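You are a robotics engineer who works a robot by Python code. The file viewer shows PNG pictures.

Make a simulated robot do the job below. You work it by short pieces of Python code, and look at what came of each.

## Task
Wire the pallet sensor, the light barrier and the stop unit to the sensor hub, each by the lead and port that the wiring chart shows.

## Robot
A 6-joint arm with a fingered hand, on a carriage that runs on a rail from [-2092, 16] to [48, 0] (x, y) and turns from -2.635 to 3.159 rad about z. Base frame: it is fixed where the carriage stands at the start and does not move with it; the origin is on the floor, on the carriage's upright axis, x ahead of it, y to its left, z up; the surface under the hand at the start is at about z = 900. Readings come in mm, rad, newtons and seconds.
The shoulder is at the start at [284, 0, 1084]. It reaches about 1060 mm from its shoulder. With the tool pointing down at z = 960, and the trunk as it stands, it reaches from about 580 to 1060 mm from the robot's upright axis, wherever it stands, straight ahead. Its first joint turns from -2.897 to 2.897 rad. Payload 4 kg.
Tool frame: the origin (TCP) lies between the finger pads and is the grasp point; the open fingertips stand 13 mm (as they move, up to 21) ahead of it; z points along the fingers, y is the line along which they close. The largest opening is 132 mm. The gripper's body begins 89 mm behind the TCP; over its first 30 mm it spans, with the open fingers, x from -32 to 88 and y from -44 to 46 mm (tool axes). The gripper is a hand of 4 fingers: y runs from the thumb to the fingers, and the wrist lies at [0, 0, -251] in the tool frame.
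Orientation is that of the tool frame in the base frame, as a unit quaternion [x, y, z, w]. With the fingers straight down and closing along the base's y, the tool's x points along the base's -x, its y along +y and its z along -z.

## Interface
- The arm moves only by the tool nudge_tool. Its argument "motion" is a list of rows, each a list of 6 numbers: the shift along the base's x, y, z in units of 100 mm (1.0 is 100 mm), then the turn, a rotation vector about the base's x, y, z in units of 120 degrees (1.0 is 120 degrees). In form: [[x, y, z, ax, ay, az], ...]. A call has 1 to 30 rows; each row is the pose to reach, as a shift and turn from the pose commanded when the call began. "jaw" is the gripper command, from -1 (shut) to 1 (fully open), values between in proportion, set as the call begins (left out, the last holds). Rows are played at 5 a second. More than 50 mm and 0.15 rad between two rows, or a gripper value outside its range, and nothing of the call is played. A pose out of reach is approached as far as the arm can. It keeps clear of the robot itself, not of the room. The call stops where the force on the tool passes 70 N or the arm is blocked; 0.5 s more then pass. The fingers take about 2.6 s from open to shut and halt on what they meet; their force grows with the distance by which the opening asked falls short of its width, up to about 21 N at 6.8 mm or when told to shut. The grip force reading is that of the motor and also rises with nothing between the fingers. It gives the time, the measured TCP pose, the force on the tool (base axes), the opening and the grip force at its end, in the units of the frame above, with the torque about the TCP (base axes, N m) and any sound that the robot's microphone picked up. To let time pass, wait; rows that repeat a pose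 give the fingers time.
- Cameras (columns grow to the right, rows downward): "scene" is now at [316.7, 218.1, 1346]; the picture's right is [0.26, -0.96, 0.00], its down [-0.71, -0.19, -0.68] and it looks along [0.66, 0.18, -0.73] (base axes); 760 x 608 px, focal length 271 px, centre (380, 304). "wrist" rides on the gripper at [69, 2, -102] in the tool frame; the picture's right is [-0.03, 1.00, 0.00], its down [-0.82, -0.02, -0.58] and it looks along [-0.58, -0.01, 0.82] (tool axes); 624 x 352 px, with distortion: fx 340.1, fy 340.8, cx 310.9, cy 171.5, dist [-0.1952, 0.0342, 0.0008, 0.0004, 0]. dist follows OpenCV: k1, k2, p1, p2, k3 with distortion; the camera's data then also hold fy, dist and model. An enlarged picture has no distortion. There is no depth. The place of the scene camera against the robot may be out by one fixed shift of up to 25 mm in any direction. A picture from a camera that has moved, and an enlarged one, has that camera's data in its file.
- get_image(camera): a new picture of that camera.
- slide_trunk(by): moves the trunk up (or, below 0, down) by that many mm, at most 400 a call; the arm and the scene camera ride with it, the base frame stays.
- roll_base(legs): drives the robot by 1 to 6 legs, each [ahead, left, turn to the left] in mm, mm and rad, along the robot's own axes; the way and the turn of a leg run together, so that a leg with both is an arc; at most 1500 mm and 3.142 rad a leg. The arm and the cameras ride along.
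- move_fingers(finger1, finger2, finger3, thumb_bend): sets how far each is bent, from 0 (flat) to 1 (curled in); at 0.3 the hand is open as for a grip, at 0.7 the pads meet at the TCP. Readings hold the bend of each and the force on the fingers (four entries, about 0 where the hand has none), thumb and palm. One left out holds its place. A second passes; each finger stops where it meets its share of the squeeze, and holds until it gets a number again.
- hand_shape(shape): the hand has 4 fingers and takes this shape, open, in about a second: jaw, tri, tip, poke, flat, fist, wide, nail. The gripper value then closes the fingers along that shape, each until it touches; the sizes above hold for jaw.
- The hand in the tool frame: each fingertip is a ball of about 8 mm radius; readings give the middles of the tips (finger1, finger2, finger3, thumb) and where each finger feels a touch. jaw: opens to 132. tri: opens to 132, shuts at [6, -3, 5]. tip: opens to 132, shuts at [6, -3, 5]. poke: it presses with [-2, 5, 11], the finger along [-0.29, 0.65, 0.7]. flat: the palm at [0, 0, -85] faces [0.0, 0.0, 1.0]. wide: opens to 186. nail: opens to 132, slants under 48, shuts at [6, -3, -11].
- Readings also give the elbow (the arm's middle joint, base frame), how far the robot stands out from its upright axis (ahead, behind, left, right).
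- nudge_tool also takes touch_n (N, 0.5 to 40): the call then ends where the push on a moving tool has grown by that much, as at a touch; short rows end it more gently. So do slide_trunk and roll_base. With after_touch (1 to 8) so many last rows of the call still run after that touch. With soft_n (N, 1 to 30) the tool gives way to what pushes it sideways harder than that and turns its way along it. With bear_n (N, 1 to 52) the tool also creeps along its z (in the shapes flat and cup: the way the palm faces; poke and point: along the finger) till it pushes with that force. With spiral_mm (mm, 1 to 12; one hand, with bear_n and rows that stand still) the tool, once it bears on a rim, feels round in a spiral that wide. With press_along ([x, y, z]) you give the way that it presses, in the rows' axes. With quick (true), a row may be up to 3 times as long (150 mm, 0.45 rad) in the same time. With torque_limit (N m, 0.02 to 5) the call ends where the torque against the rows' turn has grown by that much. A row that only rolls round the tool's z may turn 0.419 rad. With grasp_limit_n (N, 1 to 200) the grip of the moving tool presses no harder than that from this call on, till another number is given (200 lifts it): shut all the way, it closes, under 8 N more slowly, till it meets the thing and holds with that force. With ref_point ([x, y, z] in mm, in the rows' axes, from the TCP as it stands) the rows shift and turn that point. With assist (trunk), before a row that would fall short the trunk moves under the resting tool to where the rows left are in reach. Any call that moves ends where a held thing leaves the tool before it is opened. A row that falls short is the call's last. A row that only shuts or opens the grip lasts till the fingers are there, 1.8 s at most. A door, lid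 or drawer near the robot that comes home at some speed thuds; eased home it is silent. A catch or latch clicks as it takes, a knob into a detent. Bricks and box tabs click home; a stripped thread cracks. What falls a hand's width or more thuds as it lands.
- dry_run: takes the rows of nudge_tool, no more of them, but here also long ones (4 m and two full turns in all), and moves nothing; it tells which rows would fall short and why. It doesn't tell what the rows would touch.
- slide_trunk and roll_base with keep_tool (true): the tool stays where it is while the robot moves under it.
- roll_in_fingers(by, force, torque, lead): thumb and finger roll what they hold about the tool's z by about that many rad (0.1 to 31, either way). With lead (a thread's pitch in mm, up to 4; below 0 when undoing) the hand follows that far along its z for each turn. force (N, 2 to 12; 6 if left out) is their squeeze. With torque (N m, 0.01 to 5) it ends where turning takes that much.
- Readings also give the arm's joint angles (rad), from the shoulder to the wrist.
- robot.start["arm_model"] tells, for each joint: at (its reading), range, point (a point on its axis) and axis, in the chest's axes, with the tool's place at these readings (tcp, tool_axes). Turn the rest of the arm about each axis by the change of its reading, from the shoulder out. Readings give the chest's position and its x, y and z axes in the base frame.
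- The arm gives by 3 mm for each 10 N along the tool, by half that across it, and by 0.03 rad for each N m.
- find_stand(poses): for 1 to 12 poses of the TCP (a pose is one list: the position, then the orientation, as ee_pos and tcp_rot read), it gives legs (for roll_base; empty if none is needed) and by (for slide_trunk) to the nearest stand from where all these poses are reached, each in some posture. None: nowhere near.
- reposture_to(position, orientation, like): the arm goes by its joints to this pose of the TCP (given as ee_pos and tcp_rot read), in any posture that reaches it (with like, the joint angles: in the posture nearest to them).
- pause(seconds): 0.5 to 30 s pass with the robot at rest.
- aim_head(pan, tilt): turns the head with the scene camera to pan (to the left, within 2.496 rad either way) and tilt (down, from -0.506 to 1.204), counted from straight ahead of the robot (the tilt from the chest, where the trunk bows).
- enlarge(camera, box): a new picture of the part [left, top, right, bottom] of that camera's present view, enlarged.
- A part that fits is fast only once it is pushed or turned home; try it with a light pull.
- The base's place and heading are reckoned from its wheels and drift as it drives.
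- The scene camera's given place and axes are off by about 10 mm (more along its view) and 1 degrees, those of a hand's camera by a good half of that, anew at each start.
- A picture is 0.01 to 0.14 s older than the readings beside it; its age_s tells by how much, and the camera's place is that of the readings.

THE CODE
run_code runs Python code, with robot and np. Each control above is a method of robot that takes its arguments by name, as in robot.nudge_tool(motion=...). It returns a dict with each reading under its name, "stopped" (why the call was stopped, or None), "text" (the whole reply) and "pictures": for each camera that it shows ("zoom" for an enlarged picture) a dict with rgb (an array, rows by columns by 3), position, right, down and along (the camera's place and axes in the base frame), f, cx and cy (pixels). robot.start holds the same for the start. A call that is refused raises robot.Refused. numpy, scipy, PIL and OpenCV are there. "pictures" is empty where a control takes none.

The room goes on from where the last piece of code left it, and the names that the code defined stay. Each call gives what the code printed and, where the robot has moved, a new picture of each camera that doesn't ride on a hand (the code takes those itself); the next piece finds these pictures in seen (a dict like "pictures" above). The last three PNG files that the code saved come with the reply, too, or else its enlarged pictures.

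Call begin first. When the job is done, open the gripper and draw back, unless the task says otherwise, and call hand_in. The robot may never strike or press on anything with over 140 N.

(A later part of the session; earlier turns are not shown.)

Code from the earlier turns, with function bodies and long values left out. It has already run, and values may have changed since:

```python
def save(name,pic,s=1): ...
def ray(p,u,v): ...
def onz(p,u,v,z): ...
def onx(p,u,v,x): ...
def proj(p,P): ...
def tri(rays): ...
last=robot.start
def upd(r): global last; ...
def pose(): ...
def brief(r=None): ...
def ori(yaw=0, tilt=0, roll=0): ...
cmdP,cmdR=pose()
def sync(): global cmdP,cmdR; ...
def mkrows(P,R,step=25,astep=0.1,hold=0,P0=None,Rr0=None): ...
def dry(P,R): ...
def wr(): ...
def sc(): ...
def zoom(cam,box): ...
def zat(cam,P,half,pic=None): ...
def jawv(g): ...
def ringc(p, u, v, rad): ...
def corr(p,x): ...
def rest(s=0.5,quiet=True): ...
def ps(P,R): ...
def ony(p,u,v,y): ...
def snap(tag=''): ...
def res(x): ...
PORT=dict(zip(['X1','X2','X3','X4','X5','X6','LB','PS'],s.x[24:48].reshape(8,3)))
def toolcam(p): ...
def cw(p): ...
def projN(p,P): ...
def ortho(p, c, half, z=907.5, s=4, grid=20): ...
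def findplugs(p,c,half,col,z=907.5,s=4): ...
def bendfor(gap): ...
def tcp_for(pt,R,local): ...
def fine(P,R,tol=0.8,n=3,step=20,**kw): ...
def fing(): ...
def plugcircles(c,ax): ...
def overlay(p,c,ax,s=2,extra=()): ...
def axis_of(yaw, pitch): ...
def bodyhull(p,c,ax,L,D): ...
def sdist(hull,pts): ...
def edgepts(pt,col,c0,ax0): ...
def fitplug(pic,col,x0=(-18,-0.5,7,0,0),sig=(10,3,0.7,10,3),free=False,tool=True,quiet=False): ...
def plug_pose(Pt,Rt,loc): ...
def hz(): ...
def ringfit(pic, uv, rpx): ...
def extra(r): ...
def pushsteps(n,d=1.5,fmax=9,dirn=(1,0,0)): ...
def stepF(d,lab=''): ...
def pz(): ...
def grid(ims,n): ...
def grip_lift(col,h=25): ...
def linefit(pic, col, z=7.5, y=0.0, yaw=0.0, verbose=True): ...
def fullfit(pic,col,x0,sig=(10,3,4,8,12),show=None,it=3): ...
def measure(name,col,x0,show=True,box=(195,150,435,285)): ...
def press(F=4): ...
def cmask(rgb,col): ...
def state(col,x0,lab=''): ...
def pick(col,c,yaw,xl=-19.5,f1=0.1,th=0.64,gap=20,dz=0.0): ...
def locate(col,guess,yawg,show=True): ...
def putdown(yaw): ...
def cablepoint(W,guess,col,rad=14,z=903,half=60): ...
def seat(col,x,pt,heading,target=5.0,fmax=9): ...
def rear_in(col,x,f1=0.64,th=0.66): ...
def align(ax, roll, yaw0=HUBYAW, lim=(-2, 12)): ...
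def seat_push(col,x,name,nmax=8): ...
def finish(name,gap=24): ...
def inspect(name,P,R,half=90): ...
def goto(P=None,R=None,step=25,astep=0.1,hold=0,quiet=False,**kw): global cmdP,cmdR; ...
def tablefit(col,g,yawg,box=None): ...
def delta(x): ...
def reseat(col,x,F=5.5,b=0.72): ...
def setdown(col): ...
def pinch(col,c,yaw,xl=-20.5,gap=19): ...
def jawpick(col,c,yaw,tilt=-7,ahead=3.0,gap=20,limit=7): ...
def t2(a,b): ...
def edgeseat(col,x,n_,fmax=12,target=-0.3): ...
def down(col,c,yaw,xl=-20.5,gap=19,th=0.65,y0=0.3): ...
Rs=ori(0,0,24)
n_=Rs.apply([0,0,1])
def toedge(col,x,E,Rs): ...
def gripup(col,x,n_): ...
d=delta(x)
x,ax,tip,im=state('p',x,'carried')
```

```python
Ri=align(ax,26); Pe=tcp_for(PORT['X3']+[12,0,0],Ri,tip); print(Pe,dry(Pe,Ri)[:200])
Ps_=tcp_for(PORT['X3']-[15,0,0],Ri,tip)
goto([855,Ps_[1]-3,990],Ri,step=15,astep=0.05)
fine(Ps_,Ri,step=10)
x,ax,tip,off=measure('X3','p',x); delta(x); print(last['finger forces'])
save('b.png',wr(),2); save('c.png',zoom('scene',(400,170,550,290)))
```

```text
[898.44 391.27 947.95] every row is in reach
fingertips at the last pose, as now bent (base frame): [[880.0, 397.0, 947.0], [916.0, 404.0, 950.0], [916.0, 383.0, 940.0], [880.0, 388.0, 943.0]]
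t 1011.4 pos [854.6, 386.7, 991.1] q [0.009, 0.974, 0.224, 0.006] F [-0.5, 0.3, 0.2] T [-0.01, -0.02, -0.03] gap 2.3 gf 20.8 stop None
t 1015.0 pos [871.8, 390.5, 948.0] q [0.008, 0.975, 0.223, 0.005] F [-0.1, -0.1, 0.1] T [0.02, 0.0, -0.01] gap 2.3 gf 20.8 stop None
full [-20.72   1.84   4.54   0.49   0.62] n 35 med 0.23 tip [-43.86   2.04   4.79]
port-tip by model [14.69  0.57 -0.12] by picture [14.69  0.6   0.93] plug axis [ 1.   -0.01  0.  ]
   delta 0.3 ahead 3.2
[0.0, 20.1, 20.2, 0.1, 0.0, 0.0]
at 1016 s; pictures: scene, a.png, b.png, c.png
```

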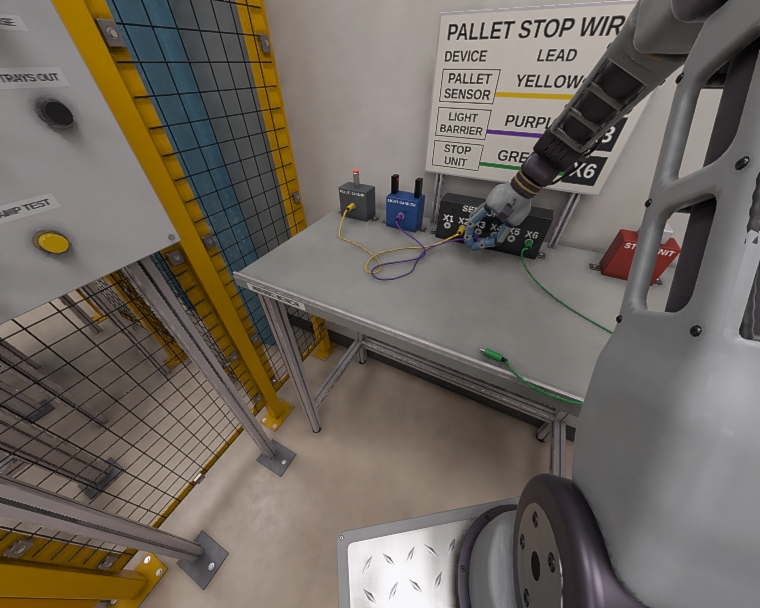

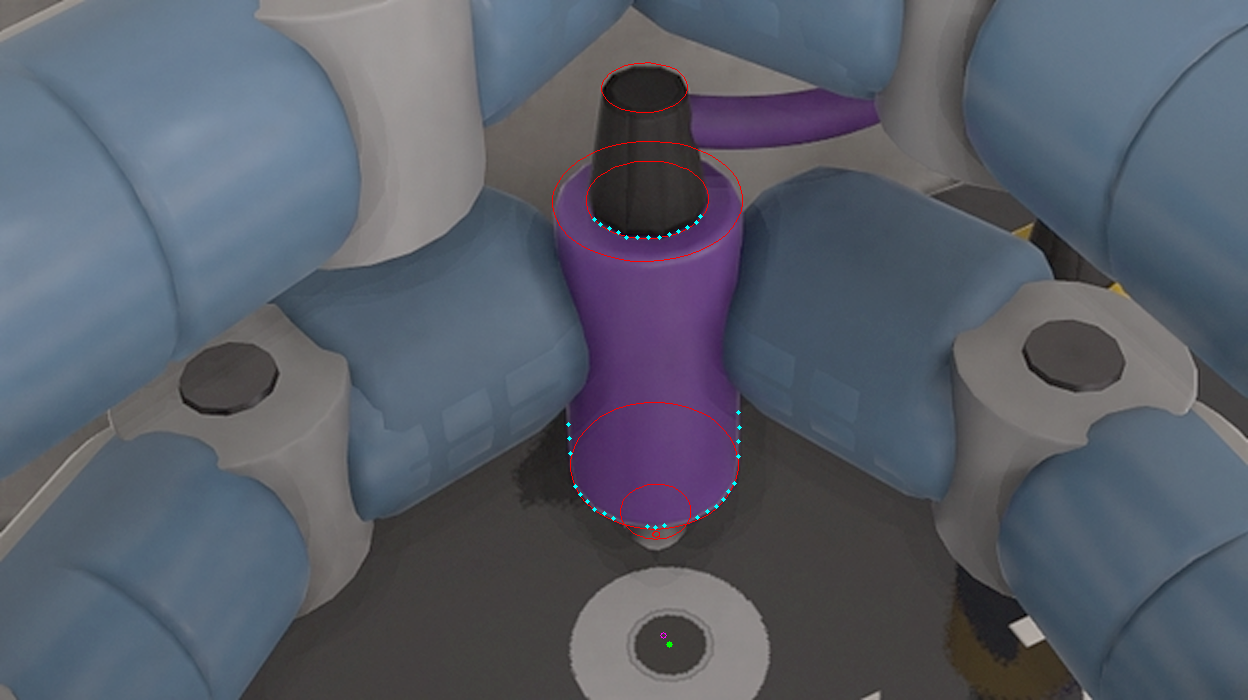

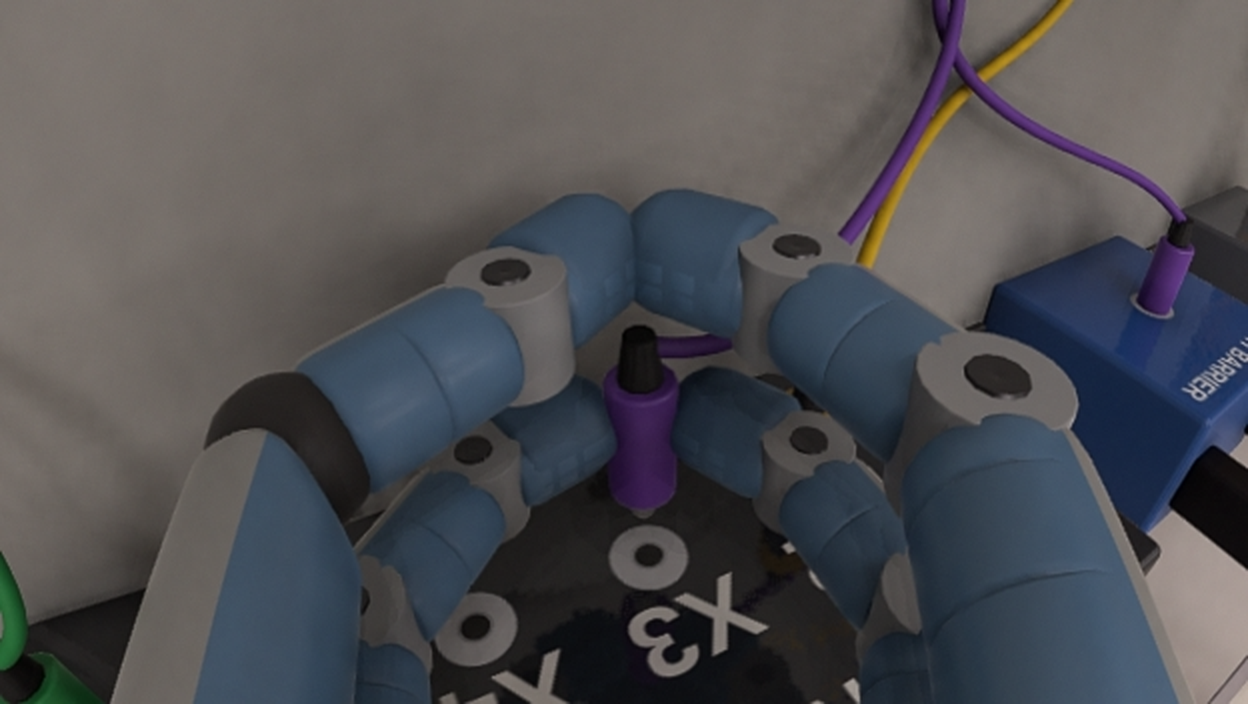

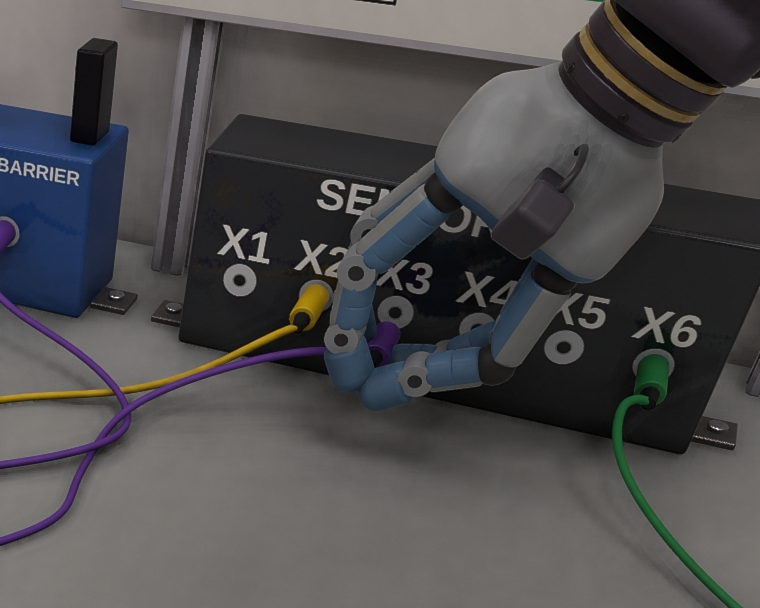

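```python
goto(cmdP+[9,0.5,0.6],step=4,hold=2)
x,ax,tip,off=measure('X3','p',x)
```

```text
t 1016.6 pos [881.2, 390.5, 948.6] q [0.008, 0.975, 0.223, 0.005] F [-0.1, -0.4, -0.1] T [0.0, 0.02, 0.02] gap 2.3 gf 21.2 stop None
full [-20.51   1.83   4.35   0.41   0.83] n 35 med 0.27 tip [-43.66   2.     4.69]
port-tip by model [ 5.6   0.85 -0.79] by picture [ 5.6  -0.39 -0.09] plug axis [ 1.   -0.01 -0.  ]
at 1017 s; pictures: scene, a.png
```

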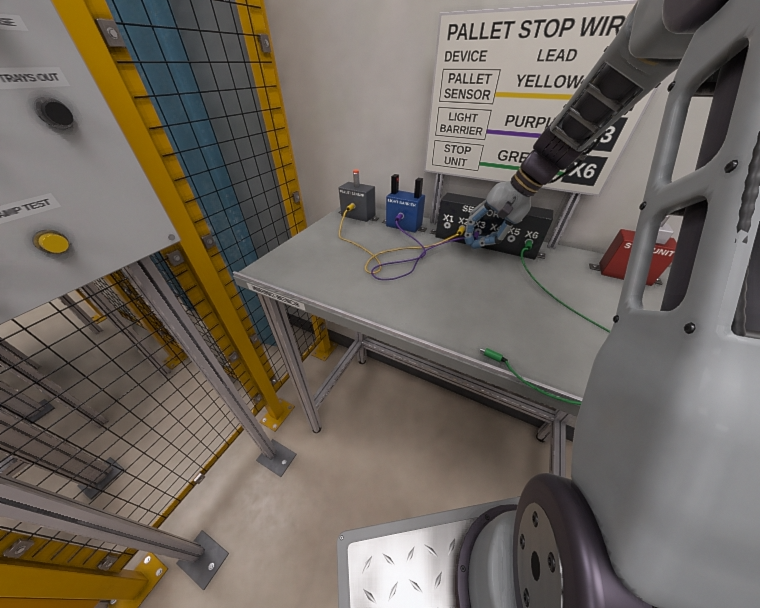

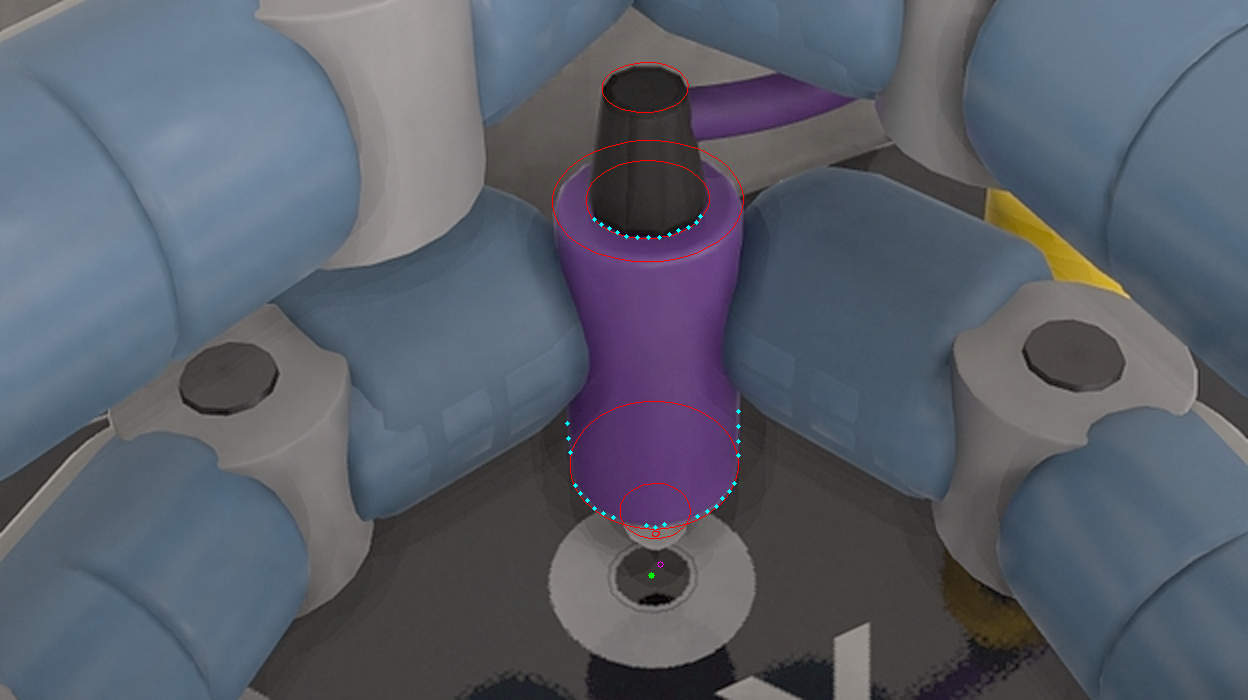

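```python
goto(cmdP+[0,-0.2,0],hold=1,quiet=True)
r=goto(cmdP+[12,0,0],step=1,touch_n=3); x,ax,tip,im=state('p',x,'touch'); print(pose()[0]+pose()[1].apply(tip)-PORT['X3'])
ok,x=seat_push('p',x,'X3'); print(ok); save('c.png',zoom('scene',(420,190,520,270)))
```

```text
t 1020.1 pos [888.4, 390.1, 948.8] q [0.008, 0.975, 0.223, 0.005] F [-0.8, 0.8, -0.1] T [0.02, 0.0, 0.02] gap 2.3 gf 21.3 stop stopped in row 10: the force on the tool changed by as much as was asked; the commanded pose now lies on the row's line, as far along as the tool got
touch t 1020.1 ff [0.0, 20.4, 20.0, 0.0] tips [[-17.4, 14.0, 4.8], [-17.7, -9.3, 3.7]] touch [None, [-19.0, 8.5, 5.6], [-17.9, -6.2, 5.4], None] full [-20.61   1.88   4.47   0.85   0.75] n 35 med 0.24 tip [-43.76   2.22   4.77]
[ 1.8  -0.92  1.01]
F [-0.5, 0.5, 0.1] shut t 1020.6 ff [0.0, 20.4, 19.9, 0.0] tips [[-17.4, 14.0, 4.8], [-17.7, -9.3, 3.7]] touch [None, [-18.4, 7.9, 4.5], [-18.1, -5.5, 5.4], None] full [-20.14   1.85   4.02   0.84   1.15] n 35 med 0.24 tip [-43.28   2.19   4.48]
F [-3.37  0.41 -0.02] []  t 1021.3 ff [0.0, 20.6, 19.8, 0.0] tips [[-17.4, 14.0, 4.8], [-17.7, -9.3, 3.7]] touch [None, [-18.1, 7.9, 4.6], [-18.1, -5.4, 4.7], None] full [-20.28   1.9    4.36   0.99   0.5 ] n 36 med 0.3 tip [-43.43   2.3    4.56]
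   tip [ 1.67 -0.84  1.16]
F [-5.73  0.26 -0.2 ] []  t 1022.0 ff [0.0, 20.3, 20.1, 0.0] tips [[-17.4, 14.0, 4.8], [-17.7, -9.3, 3.7]] touch [None, [-17.5, 7.8, 4.8], [-18.5, -6.2, 5.4], None] full [-20.1    1.82   4.31   0.52  -0.33] n 37 med 0.23 tip [-43.25   2.03   4.18]
   tip [ 3.37 -0.44  0.4 ]
F [-8.34 -0.12  0.24] []  t 1022.7 ff [0.1, 20.2, 20.3, 0.0] tips [[-17.4, 14.0, 4.8], [-17.7, -9.3, 3.7]] touch [None, [-17.6, 7.8, 4.9], [-18.9, -6.3, 5.9], None] full [-20.11   1.78   4.53   0.33   0.34] n 35 med 0.2 tip [-43.26   1.91   4.67]
   tip [ 2.68 -1.87  0.71]
F [-10.4   -0.13   0.16] []  t 1023.4 ff [0.1, 20.3, 20.3, 0.0] tips [[-17.4, 14.0, 4.8], [-17.7, -9.3, 3.7]] touch [None, [-17.6, 8.3, 4.5], [-17.8, -6.4, 4.9], None] full [-19.85   1.8    4.41   0.42  -0.45] n 34 med 0.24 tip [-43.     1.97   4.22]
   tip [ 4.11 -0.11  1.24]
F [-9.24  0.38  0.35] ['heard: snap']  t 1024.1 ff [0.0, 20.6, 20.0, 0.0] tips [[-17.4, 14.0, 4.8], [-17.7, -9.3, 3.7]] touch [None, [-18.3, 8.2, 5.1], [-17.8, -6.6, 5.1], None] full [-20.35   1.86   4.87   0.85  -0.08] n 36 med 0.28 tip [-43.49   2.21   4.84]
   tip [ 7.82 -0.97  0.89]
True
at 1024 s; pictures: scene, a.png, c.png
```

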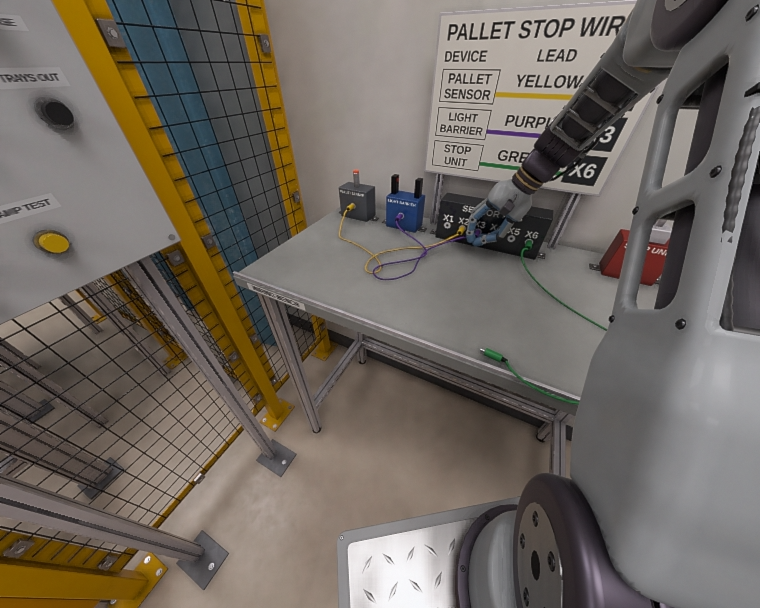

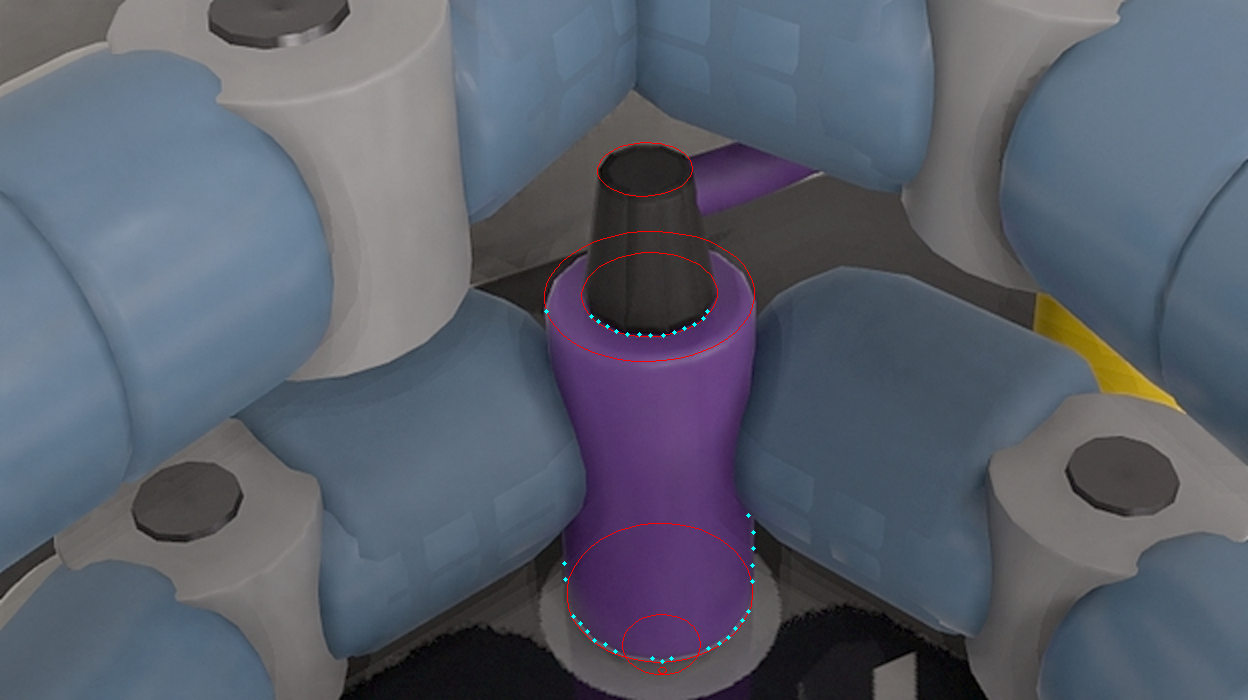

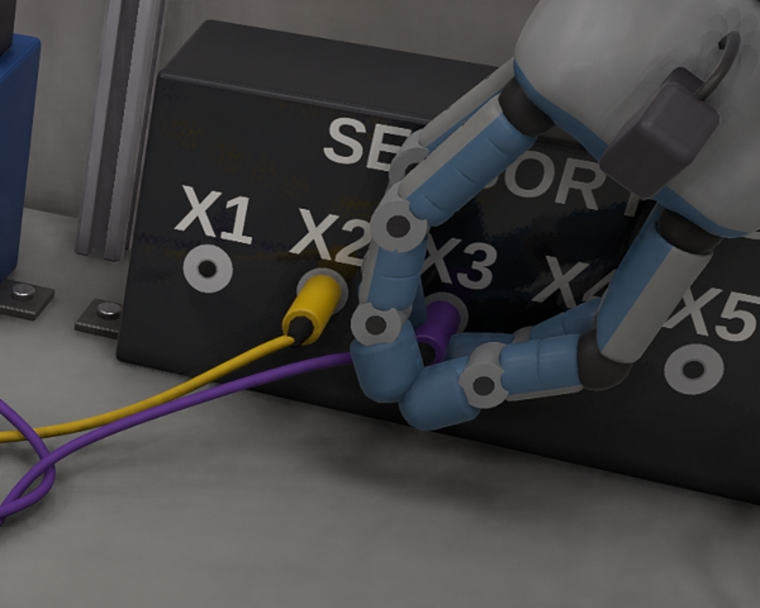

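```python
a=finish('X3',gap=21); save('a.png',a); brief()
goto([850,370,1020],step=15,hold=1); save('b.png',wr(),2); save('c.png',zoom('scene',(320,170,560,362)))
```

```text
extra [1.2, 0, 0] cmd [899.6 390.1 948.8] pos [895.7, 390.0, 949.5] F [-9.06  0.56  0.87] T [-0.02, 0.02, -0.02] ff [20.8, 19.9] []
ease [np.float64(-3.6), np.float64(0.2), np.float64(0.3)] cmd [896.  390.3 949.1] pos [895.2, 390.0, 949.6] F [-0.96  0.84 -0.03] T [-0.01, -0.04, 0.02] ff [20.6, 19.9] []
pull [-1.0, 0, 0] cmd [895.  390.3 949.1] pos [895.2, 390.0, 949.6] F [-0.87  0.49  0.03] T [0.02, 0.04, 0.03] ff [20.6, 19.9] []
pull [-1.0, 0, 0] cmd [894.  390.3 949.1] pos [894.2, 392.0, 949.4] F [ 2.06  1.59 -0.11] T [0.0, -0.01, 0.04] ff [20.9, 19.6] []
pull [-1.0, 0, 0] cmd [893.  390.3 949.1] pos [893.9, 392.0, 949.5] F [ 5.8   1.18 -0.37] T [-0.01, -0.04, 0.03] ff [20.7, 19.7] []
back [1.5, 0, 0] cmd [894.5 390.3 949.1] pos [894.1, 392.0, 949.5] F [ 3.62  1.78 -0.09] T [0.0, 0.0, 0.03] ff [20.9, 19.6] []
held on pull: True
t 1035.1 pos [888.9, 374.7, 980.3] q [0.009, 0.975, 0.223, 0.005] F [0.3, -0.4, -0.1] T [-0.02, 0.02, 0.04] gap 20.3 gf 0.1 stop None
t 1036.5 pos [849.4, 370.7, 1020.4] q [0.009, 0.975, 0.223, 0.005] F [-0.2, 0.0, -0.5] T [-0.01, 0.03, -0.02] gap 20.3 gf 0.1 stop None
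at 1036 s; pictures: scene, a.png, b.png, c.png
```

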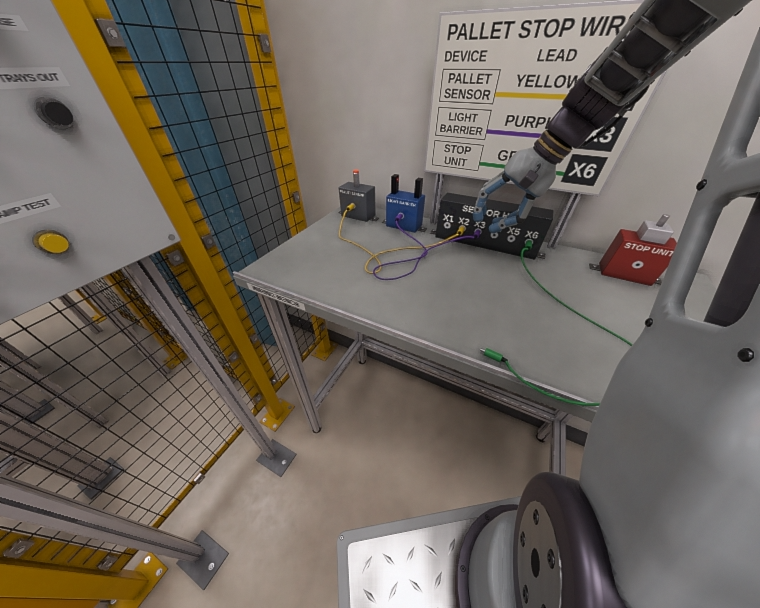

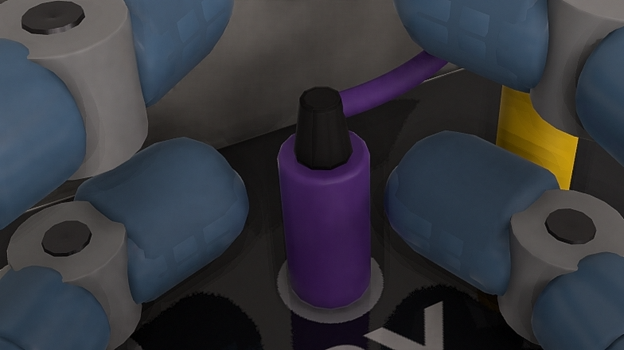

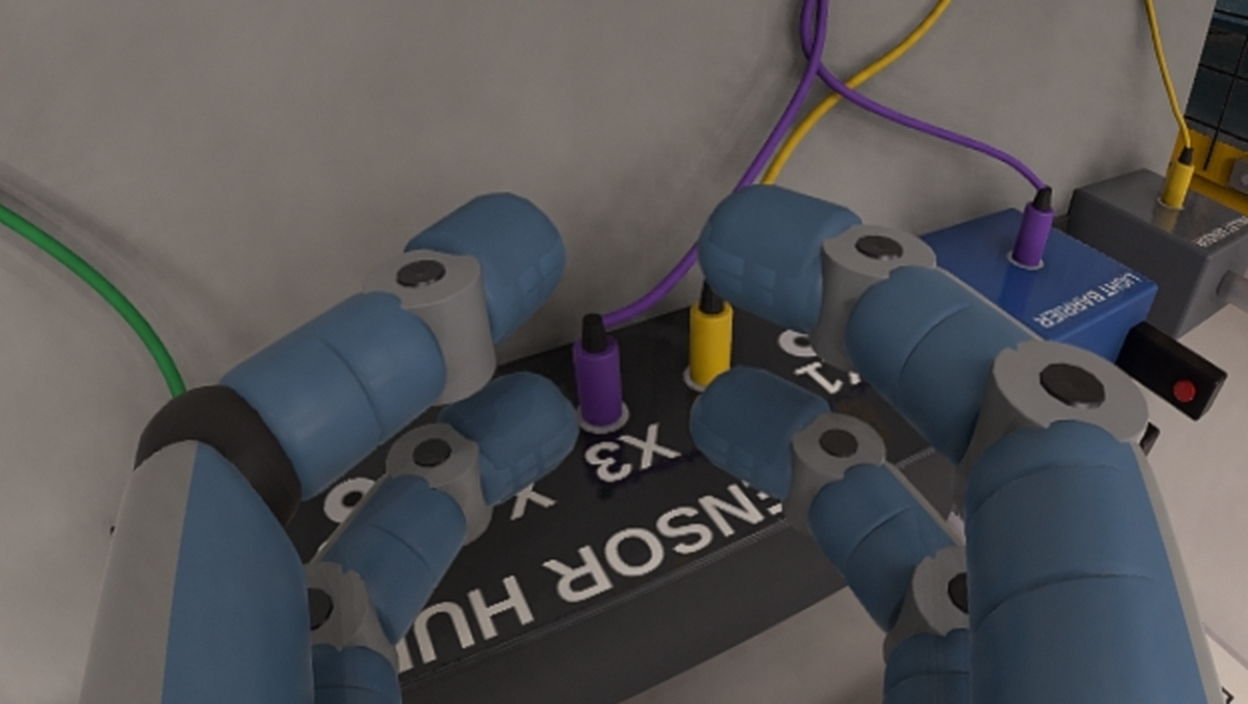

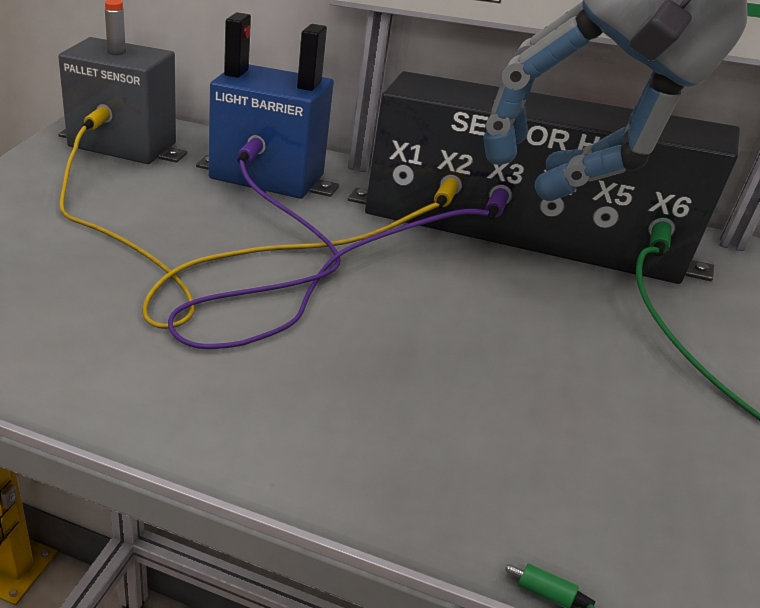

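```python
goto([800,330,1030],ori(0),step=20,astep=0.08,jaw=0.3,hold=1)
print(last['joint angles'] if 'joint angles' in last else list(last.keys()))
for P,R in [([562,267,1000],ori(92)),([562,267,914],ori(92)),([897,57,950],ori(0)),([918,225,1010],ori(0,0,24)),([780,100,1000],ori(0))]:
    print(P,dry(P,R)[:420].replace('\n',' | '))
```

```text
t 1038.0 pos [800.1, 330.3, 1030.7] q [0.005, 1.0, 0.004, 0.0] F [-0.7, 0.4, -0.1] T [0.0, -0.02, 0.04] gap 84.6 gf 0.1 stop None
[0.323, 0.307, 0.0, 1.689, 0.007, 1.143, -1.274]
[562, 267, 1000] every row is in reach | fingertips at the last pose, as now bent (base frame): [[511.0, 248.0, 995.0], [510.0, 284.0, 995.0], [612.0, 287.0, 995.0], [613.0, 251.0, 994.0]]
[562, 267, 914] every row is in reach | fingertips at the last pose, as now bent (base frame): [[511.0, 248.0, 909.0], [510.0, 284.0, 909.0], [612.0, 287.0, 909.0], [613.0, 251.0, 908.0]]
[897, 57, 950] every row is in reach | fingertips at the last pose, as now bent (base frame): [[879.0, 109.0, 945.0], [915.0, 109.0, 945.0], [914.0, 7.0, 945.0], [878.0, 7.0, 944.0]]
[918, 225, 1010] every row is in reach | fingertips at the last pose, as now bent (base frame): [[900.0, 274.0, 1027.0], [936.0, 274.0, 1026.0], [935.0, 181.0, 985.0], [899.0, 182.0, 984.0]]
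[780, 100, 1000] every row is in reach | fingertips at the last pose, as now bent (base frame): [[762.0, 152.0, 995.0], [798.0, 152.0, 995.0], [797.0, 50.0, 995.0], [761.0, 50.0, 994.0]]
at 1038 s; pictures: scene
```

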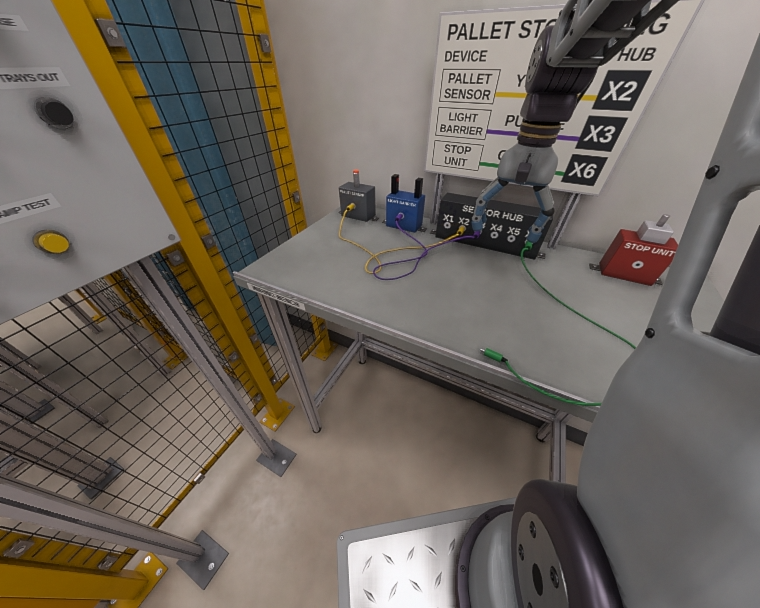

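```python
views=[]
for P in ([850,235,1030],[850,110,1010],[850,20,1010],[865,58,965]):
    goto(P,ori(0),step=20,hold=2,jaw=0.6,quiet=True); rest(1.0); views.append(cw(wr())); brief()
save('a.png',grid([v['rgb'] for v in views],2))
```

```text
t 1040.8 pos [849.0, 236.0, 1029.8] q [0.004, 1.0, 0.004, 0.0] F [-0.7, 0.2, 0.1] T [0.0, -0.03, 0.01] gap 105.5 gf 0.1 stop None
t 1043.7 pos [848.9, 110.6, 1010.0] q [0.004, 1.0, 0.004, 0.0] F [0.2, -0.2, -0.6] T [0.01, -0.02, 0.03] gap 105.7 gf 0.0 stop None
t 1046.2 pos [850.7, 20.3, 1011.2] q [0.004, 1.0, 0.004, 0.0] F [0.6, 0.6, 0.1] T [-0.01, -0.01, -0.01] gap 105.7 gf 0.0 stop None
t 1048.5 pos [865.1, 58.0, 964.7] q [0.004, 1.0, 0.004, 0.0] F [-0.3, 0.4, -0.7] T [0.02, 0.02, 0.0] gap 105.7 gf 0.1 stop None
at 1049 s; pictures: scene, a.png
```

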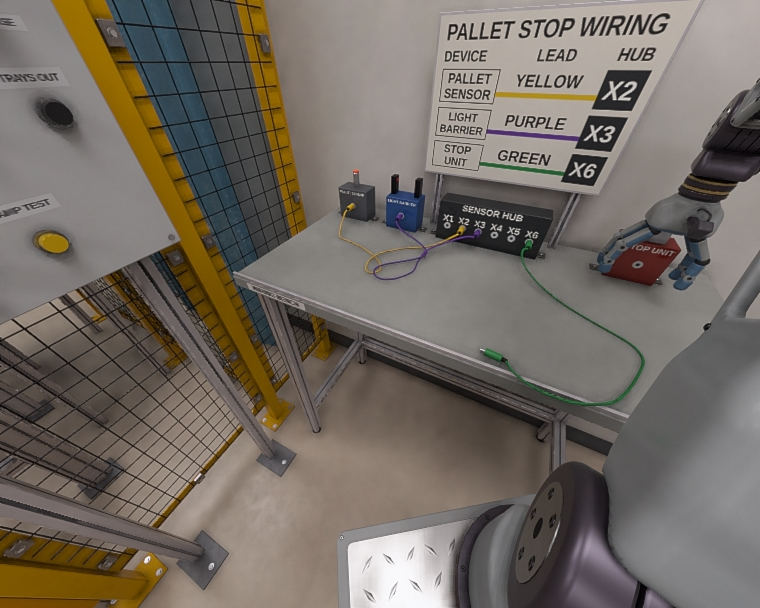

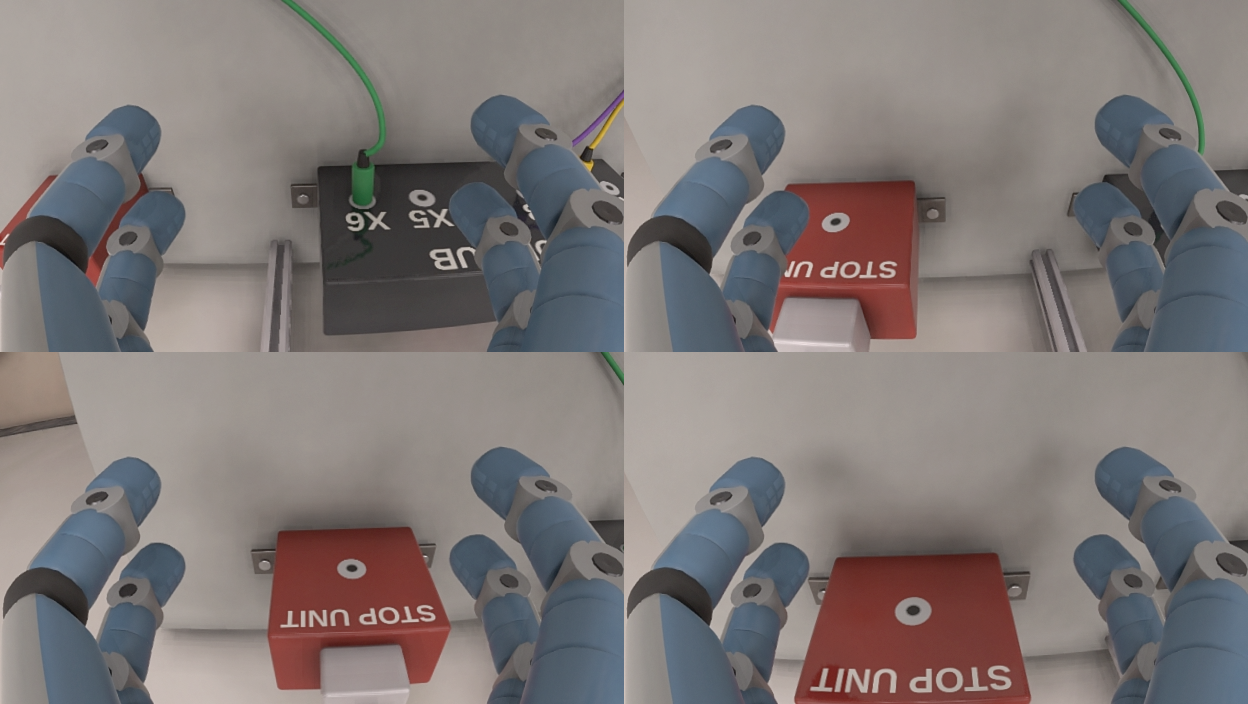

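```python
rs=[]
for v,(u,w,rad) in zip(views[1:],[(835-624,221,13),(351,568-352,14),(913-624,610-352,17)]):
    c=ringc(v,u,w,rad); print(c); rs.append(ray(v,*c))
Pp,e=tri(rs); print('SU port',Pp,e)
for o,d in rs: print(o+d*(944.7-o[2])/d[2])
v=views[0]
for uv in [(323,283),(325,333),(319,168)]:
    o,d=ray(v,*uv); print(uv,o+d*(994.6-o[2])/d[2],o+d*(901-o[2])/d[2])
v=views[2]
for uv in [(279,532-352),(411,528-352)]:
    o,d=ray(v,*uv); print(uv,o+d*(901-o[2])/d[2])
v=views[3]
for uv in [(835-624,558-352),(997-624,554-352)]:
    o,d=ray(v,*uv); print(uv,o+d*(901-o[2])/d[2])
save('a.png',views[0]['rgb'][140:352,230:480].copy(),4)
```

```text
[211.23 221.32]
[351.46 215.84]
[288.8  257.92]
SU port [926.02  42.77 946.5 ] [1.0, 0.9, 1.6]
[926.89  43.01 944.7 ]
[928.29  43.92 944.7 ]
[928.4   40.91 944.7 ]
(323, 283) [953.32 239.92 994.6 ] [1081.44  242.35  901.  ]
(325, 333) [1016.63  240.65  994.6 ] [1190.96  243.61  901.  ]
(319, 168) [866.85 239.31 994.6 ] [931.86 241.3  901.  ]
(279, 180) [930.44  -4.69 901.  ]
(411, 176) [931.46  93.99 901.  ]
(211, 206) [929.94  -9.05 901.  ]
(373, 202) [931.19  90.52 901.  ]
at 1049 s; pictures: a.png
```

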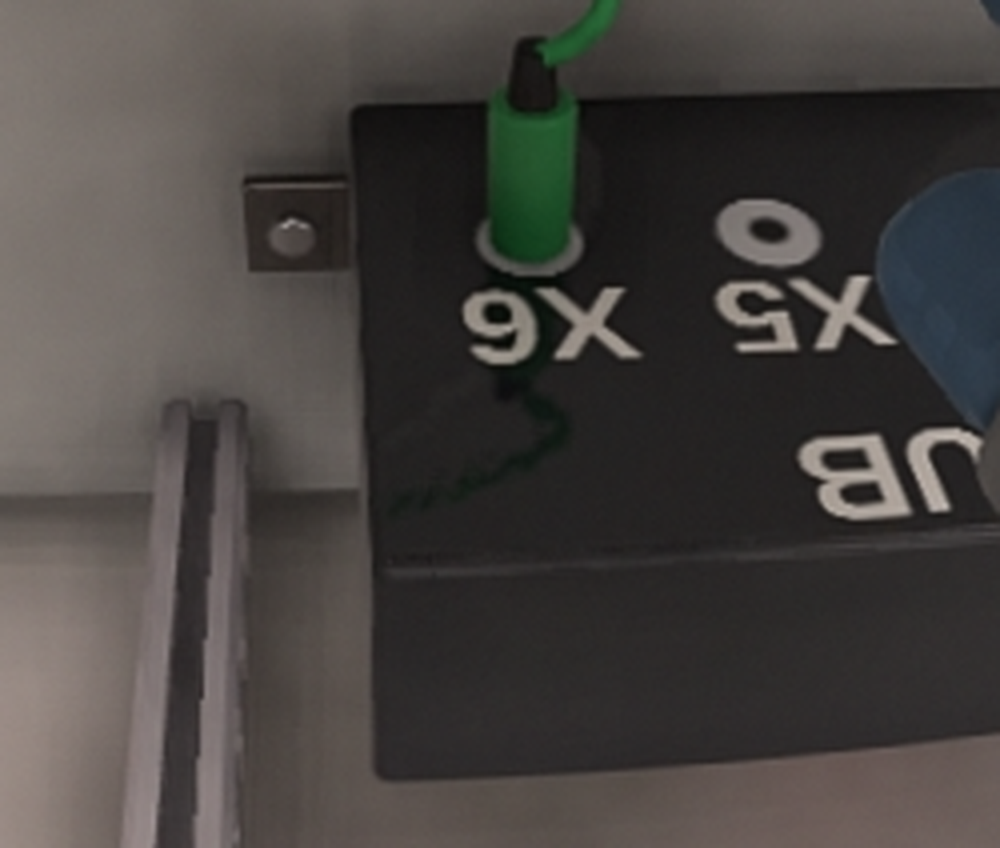

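```python
PORT['SU']=np.array([927.3,42.3,945.0])
o,d=ray(views[0],323.5,283); print('hub corner',o+d*(930.5-o[0])/d[0])
o,d=ray(views[0],324,334); print('rear',o+d*(1011-o[2])/d[2])
goto([820,80,1020],step=20,quiet=True)
goto([660,200,1010],ori(50),step=25,astep=0.1,quiet=True)
goto([565,255,985],ori(92),step=20,astep=0.1,hold=2); rest(1.0)
W=cw(wr()); o,im=findplugs(W,(565,280),60,'g',z=908); save('a.png',im,2); save('b.png',W['rgb'],2)
```

```text
hub corner [ 930.5   239.75 1011.29]
rear [ 987.39  239.46 1011.  ]
t 1054.2 pos [564.4, 255.9, 985.1] q [0.718, -0.696, 0.002, 0.001] F [0.1, -0.1, 0.2] T [-0.01, 0.0, -0.03] gap 105.7 gf 0.2 stop None
g centre [561.51 287.7 ] angle 83.2 size [30.12 13.46]
at 1055 s; pictures: scene, a.png, b.png
```

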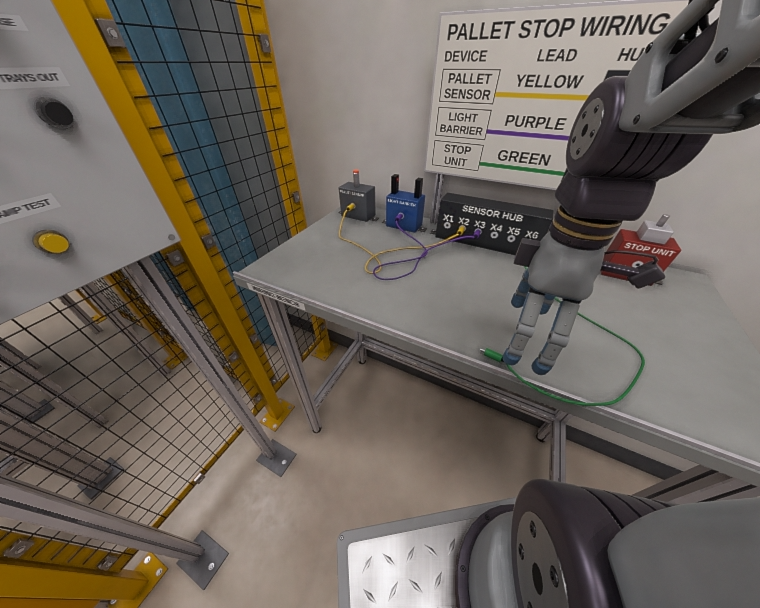

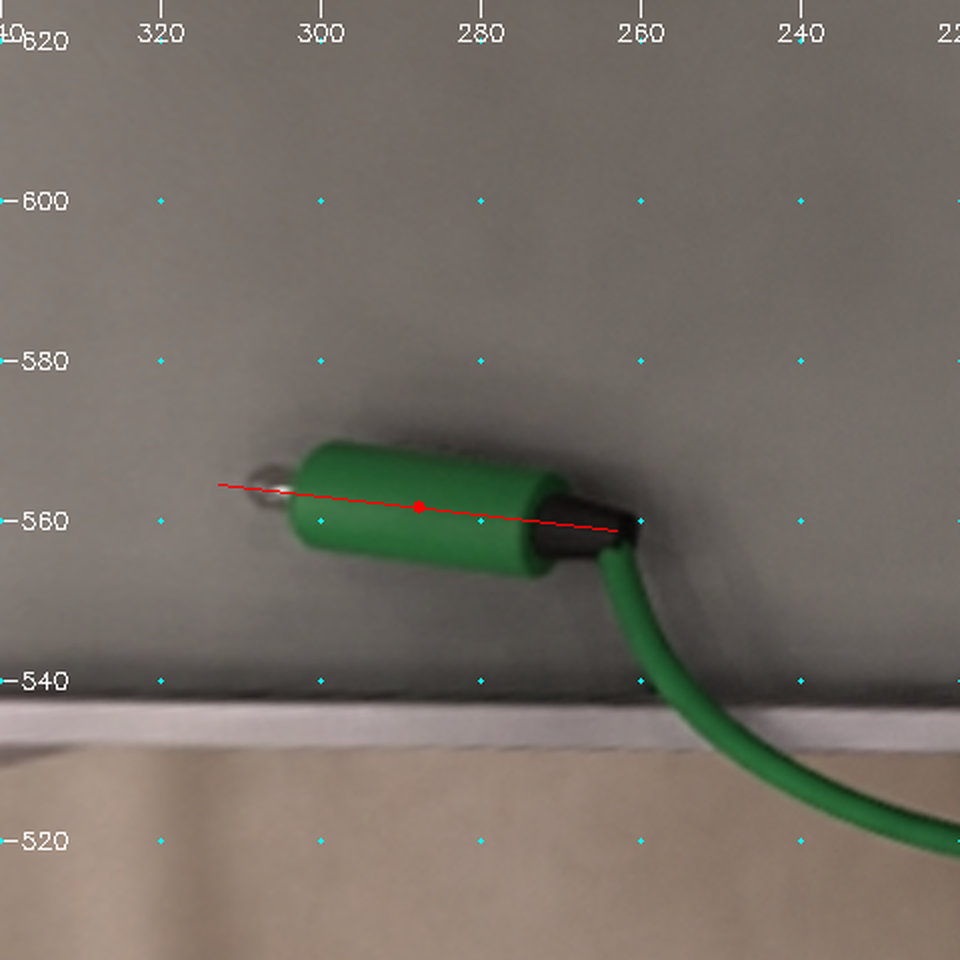

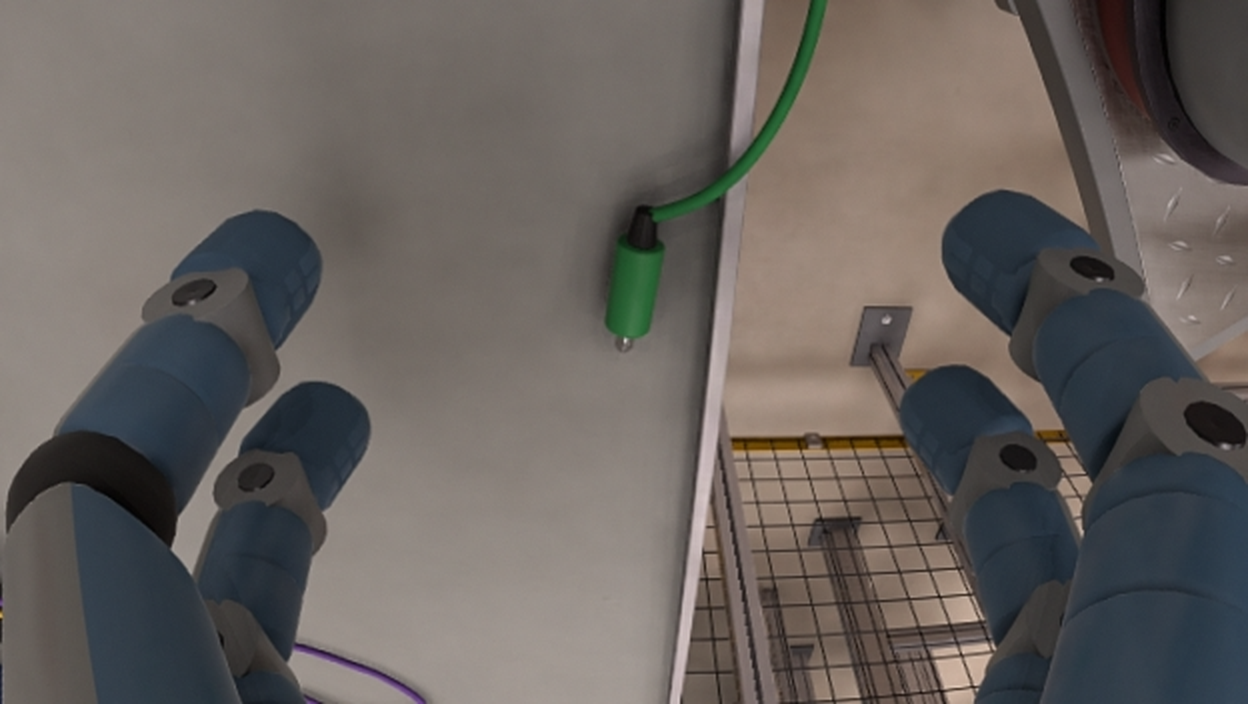

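```python
W0=W
cG=np.array([561.5,287.5]); yG=83.2; Rg=ori(yG)
goto(tcp_for([cG[0],cG[1],975],Rg,[-20.5,0,7]),Rg,step=15,hold=1,quiet=True)
upd(robot.move_fingers(finger1=0.1,thumb_bend=0.65,finger2=bendfor(14),finger3=bendfor(14))); rest(2.5)
upd(robot.move_fingers(finger1=0.1,thumb_bend=0.65,finger2=bendfor(14),finger3=bendfor(14)))
goto(cmdP+[0,0,-38],step=10,hold=1); rest(0.5); print(last['fingertips'])
c,yaw,x,im=tablefit('g',cG,yG); save('a.png',im); W1=cw(wr()); save('b.png',W1['rgb'],2)
```

```text
t 1062.0 pos [558.6, 266.0, 944.2] q [-0.663, 0.749, -0.001, -0.002] F [0.0, 1.0, 0.0] T [0.03, -0.01, 0.02] gap 96.1 gf 0.0 stop None
[[18.5, 95.5, -5.4], [-18.6, 16.3, 4.9], [-18.0, -16.0, 4.5], [18.6, -15.8, 4.9]]
full [-18.65  -0.04  36.87  -0.76  -0.27] n 60 med 0.15 tip [-41.8   -0.35  36.76]
plug [560.89 284.4  907.43] on table [560.85 284.01 908.  ] heading 82.2647003890587
at 1062 s; pictures: scene, a.png, b.png
```

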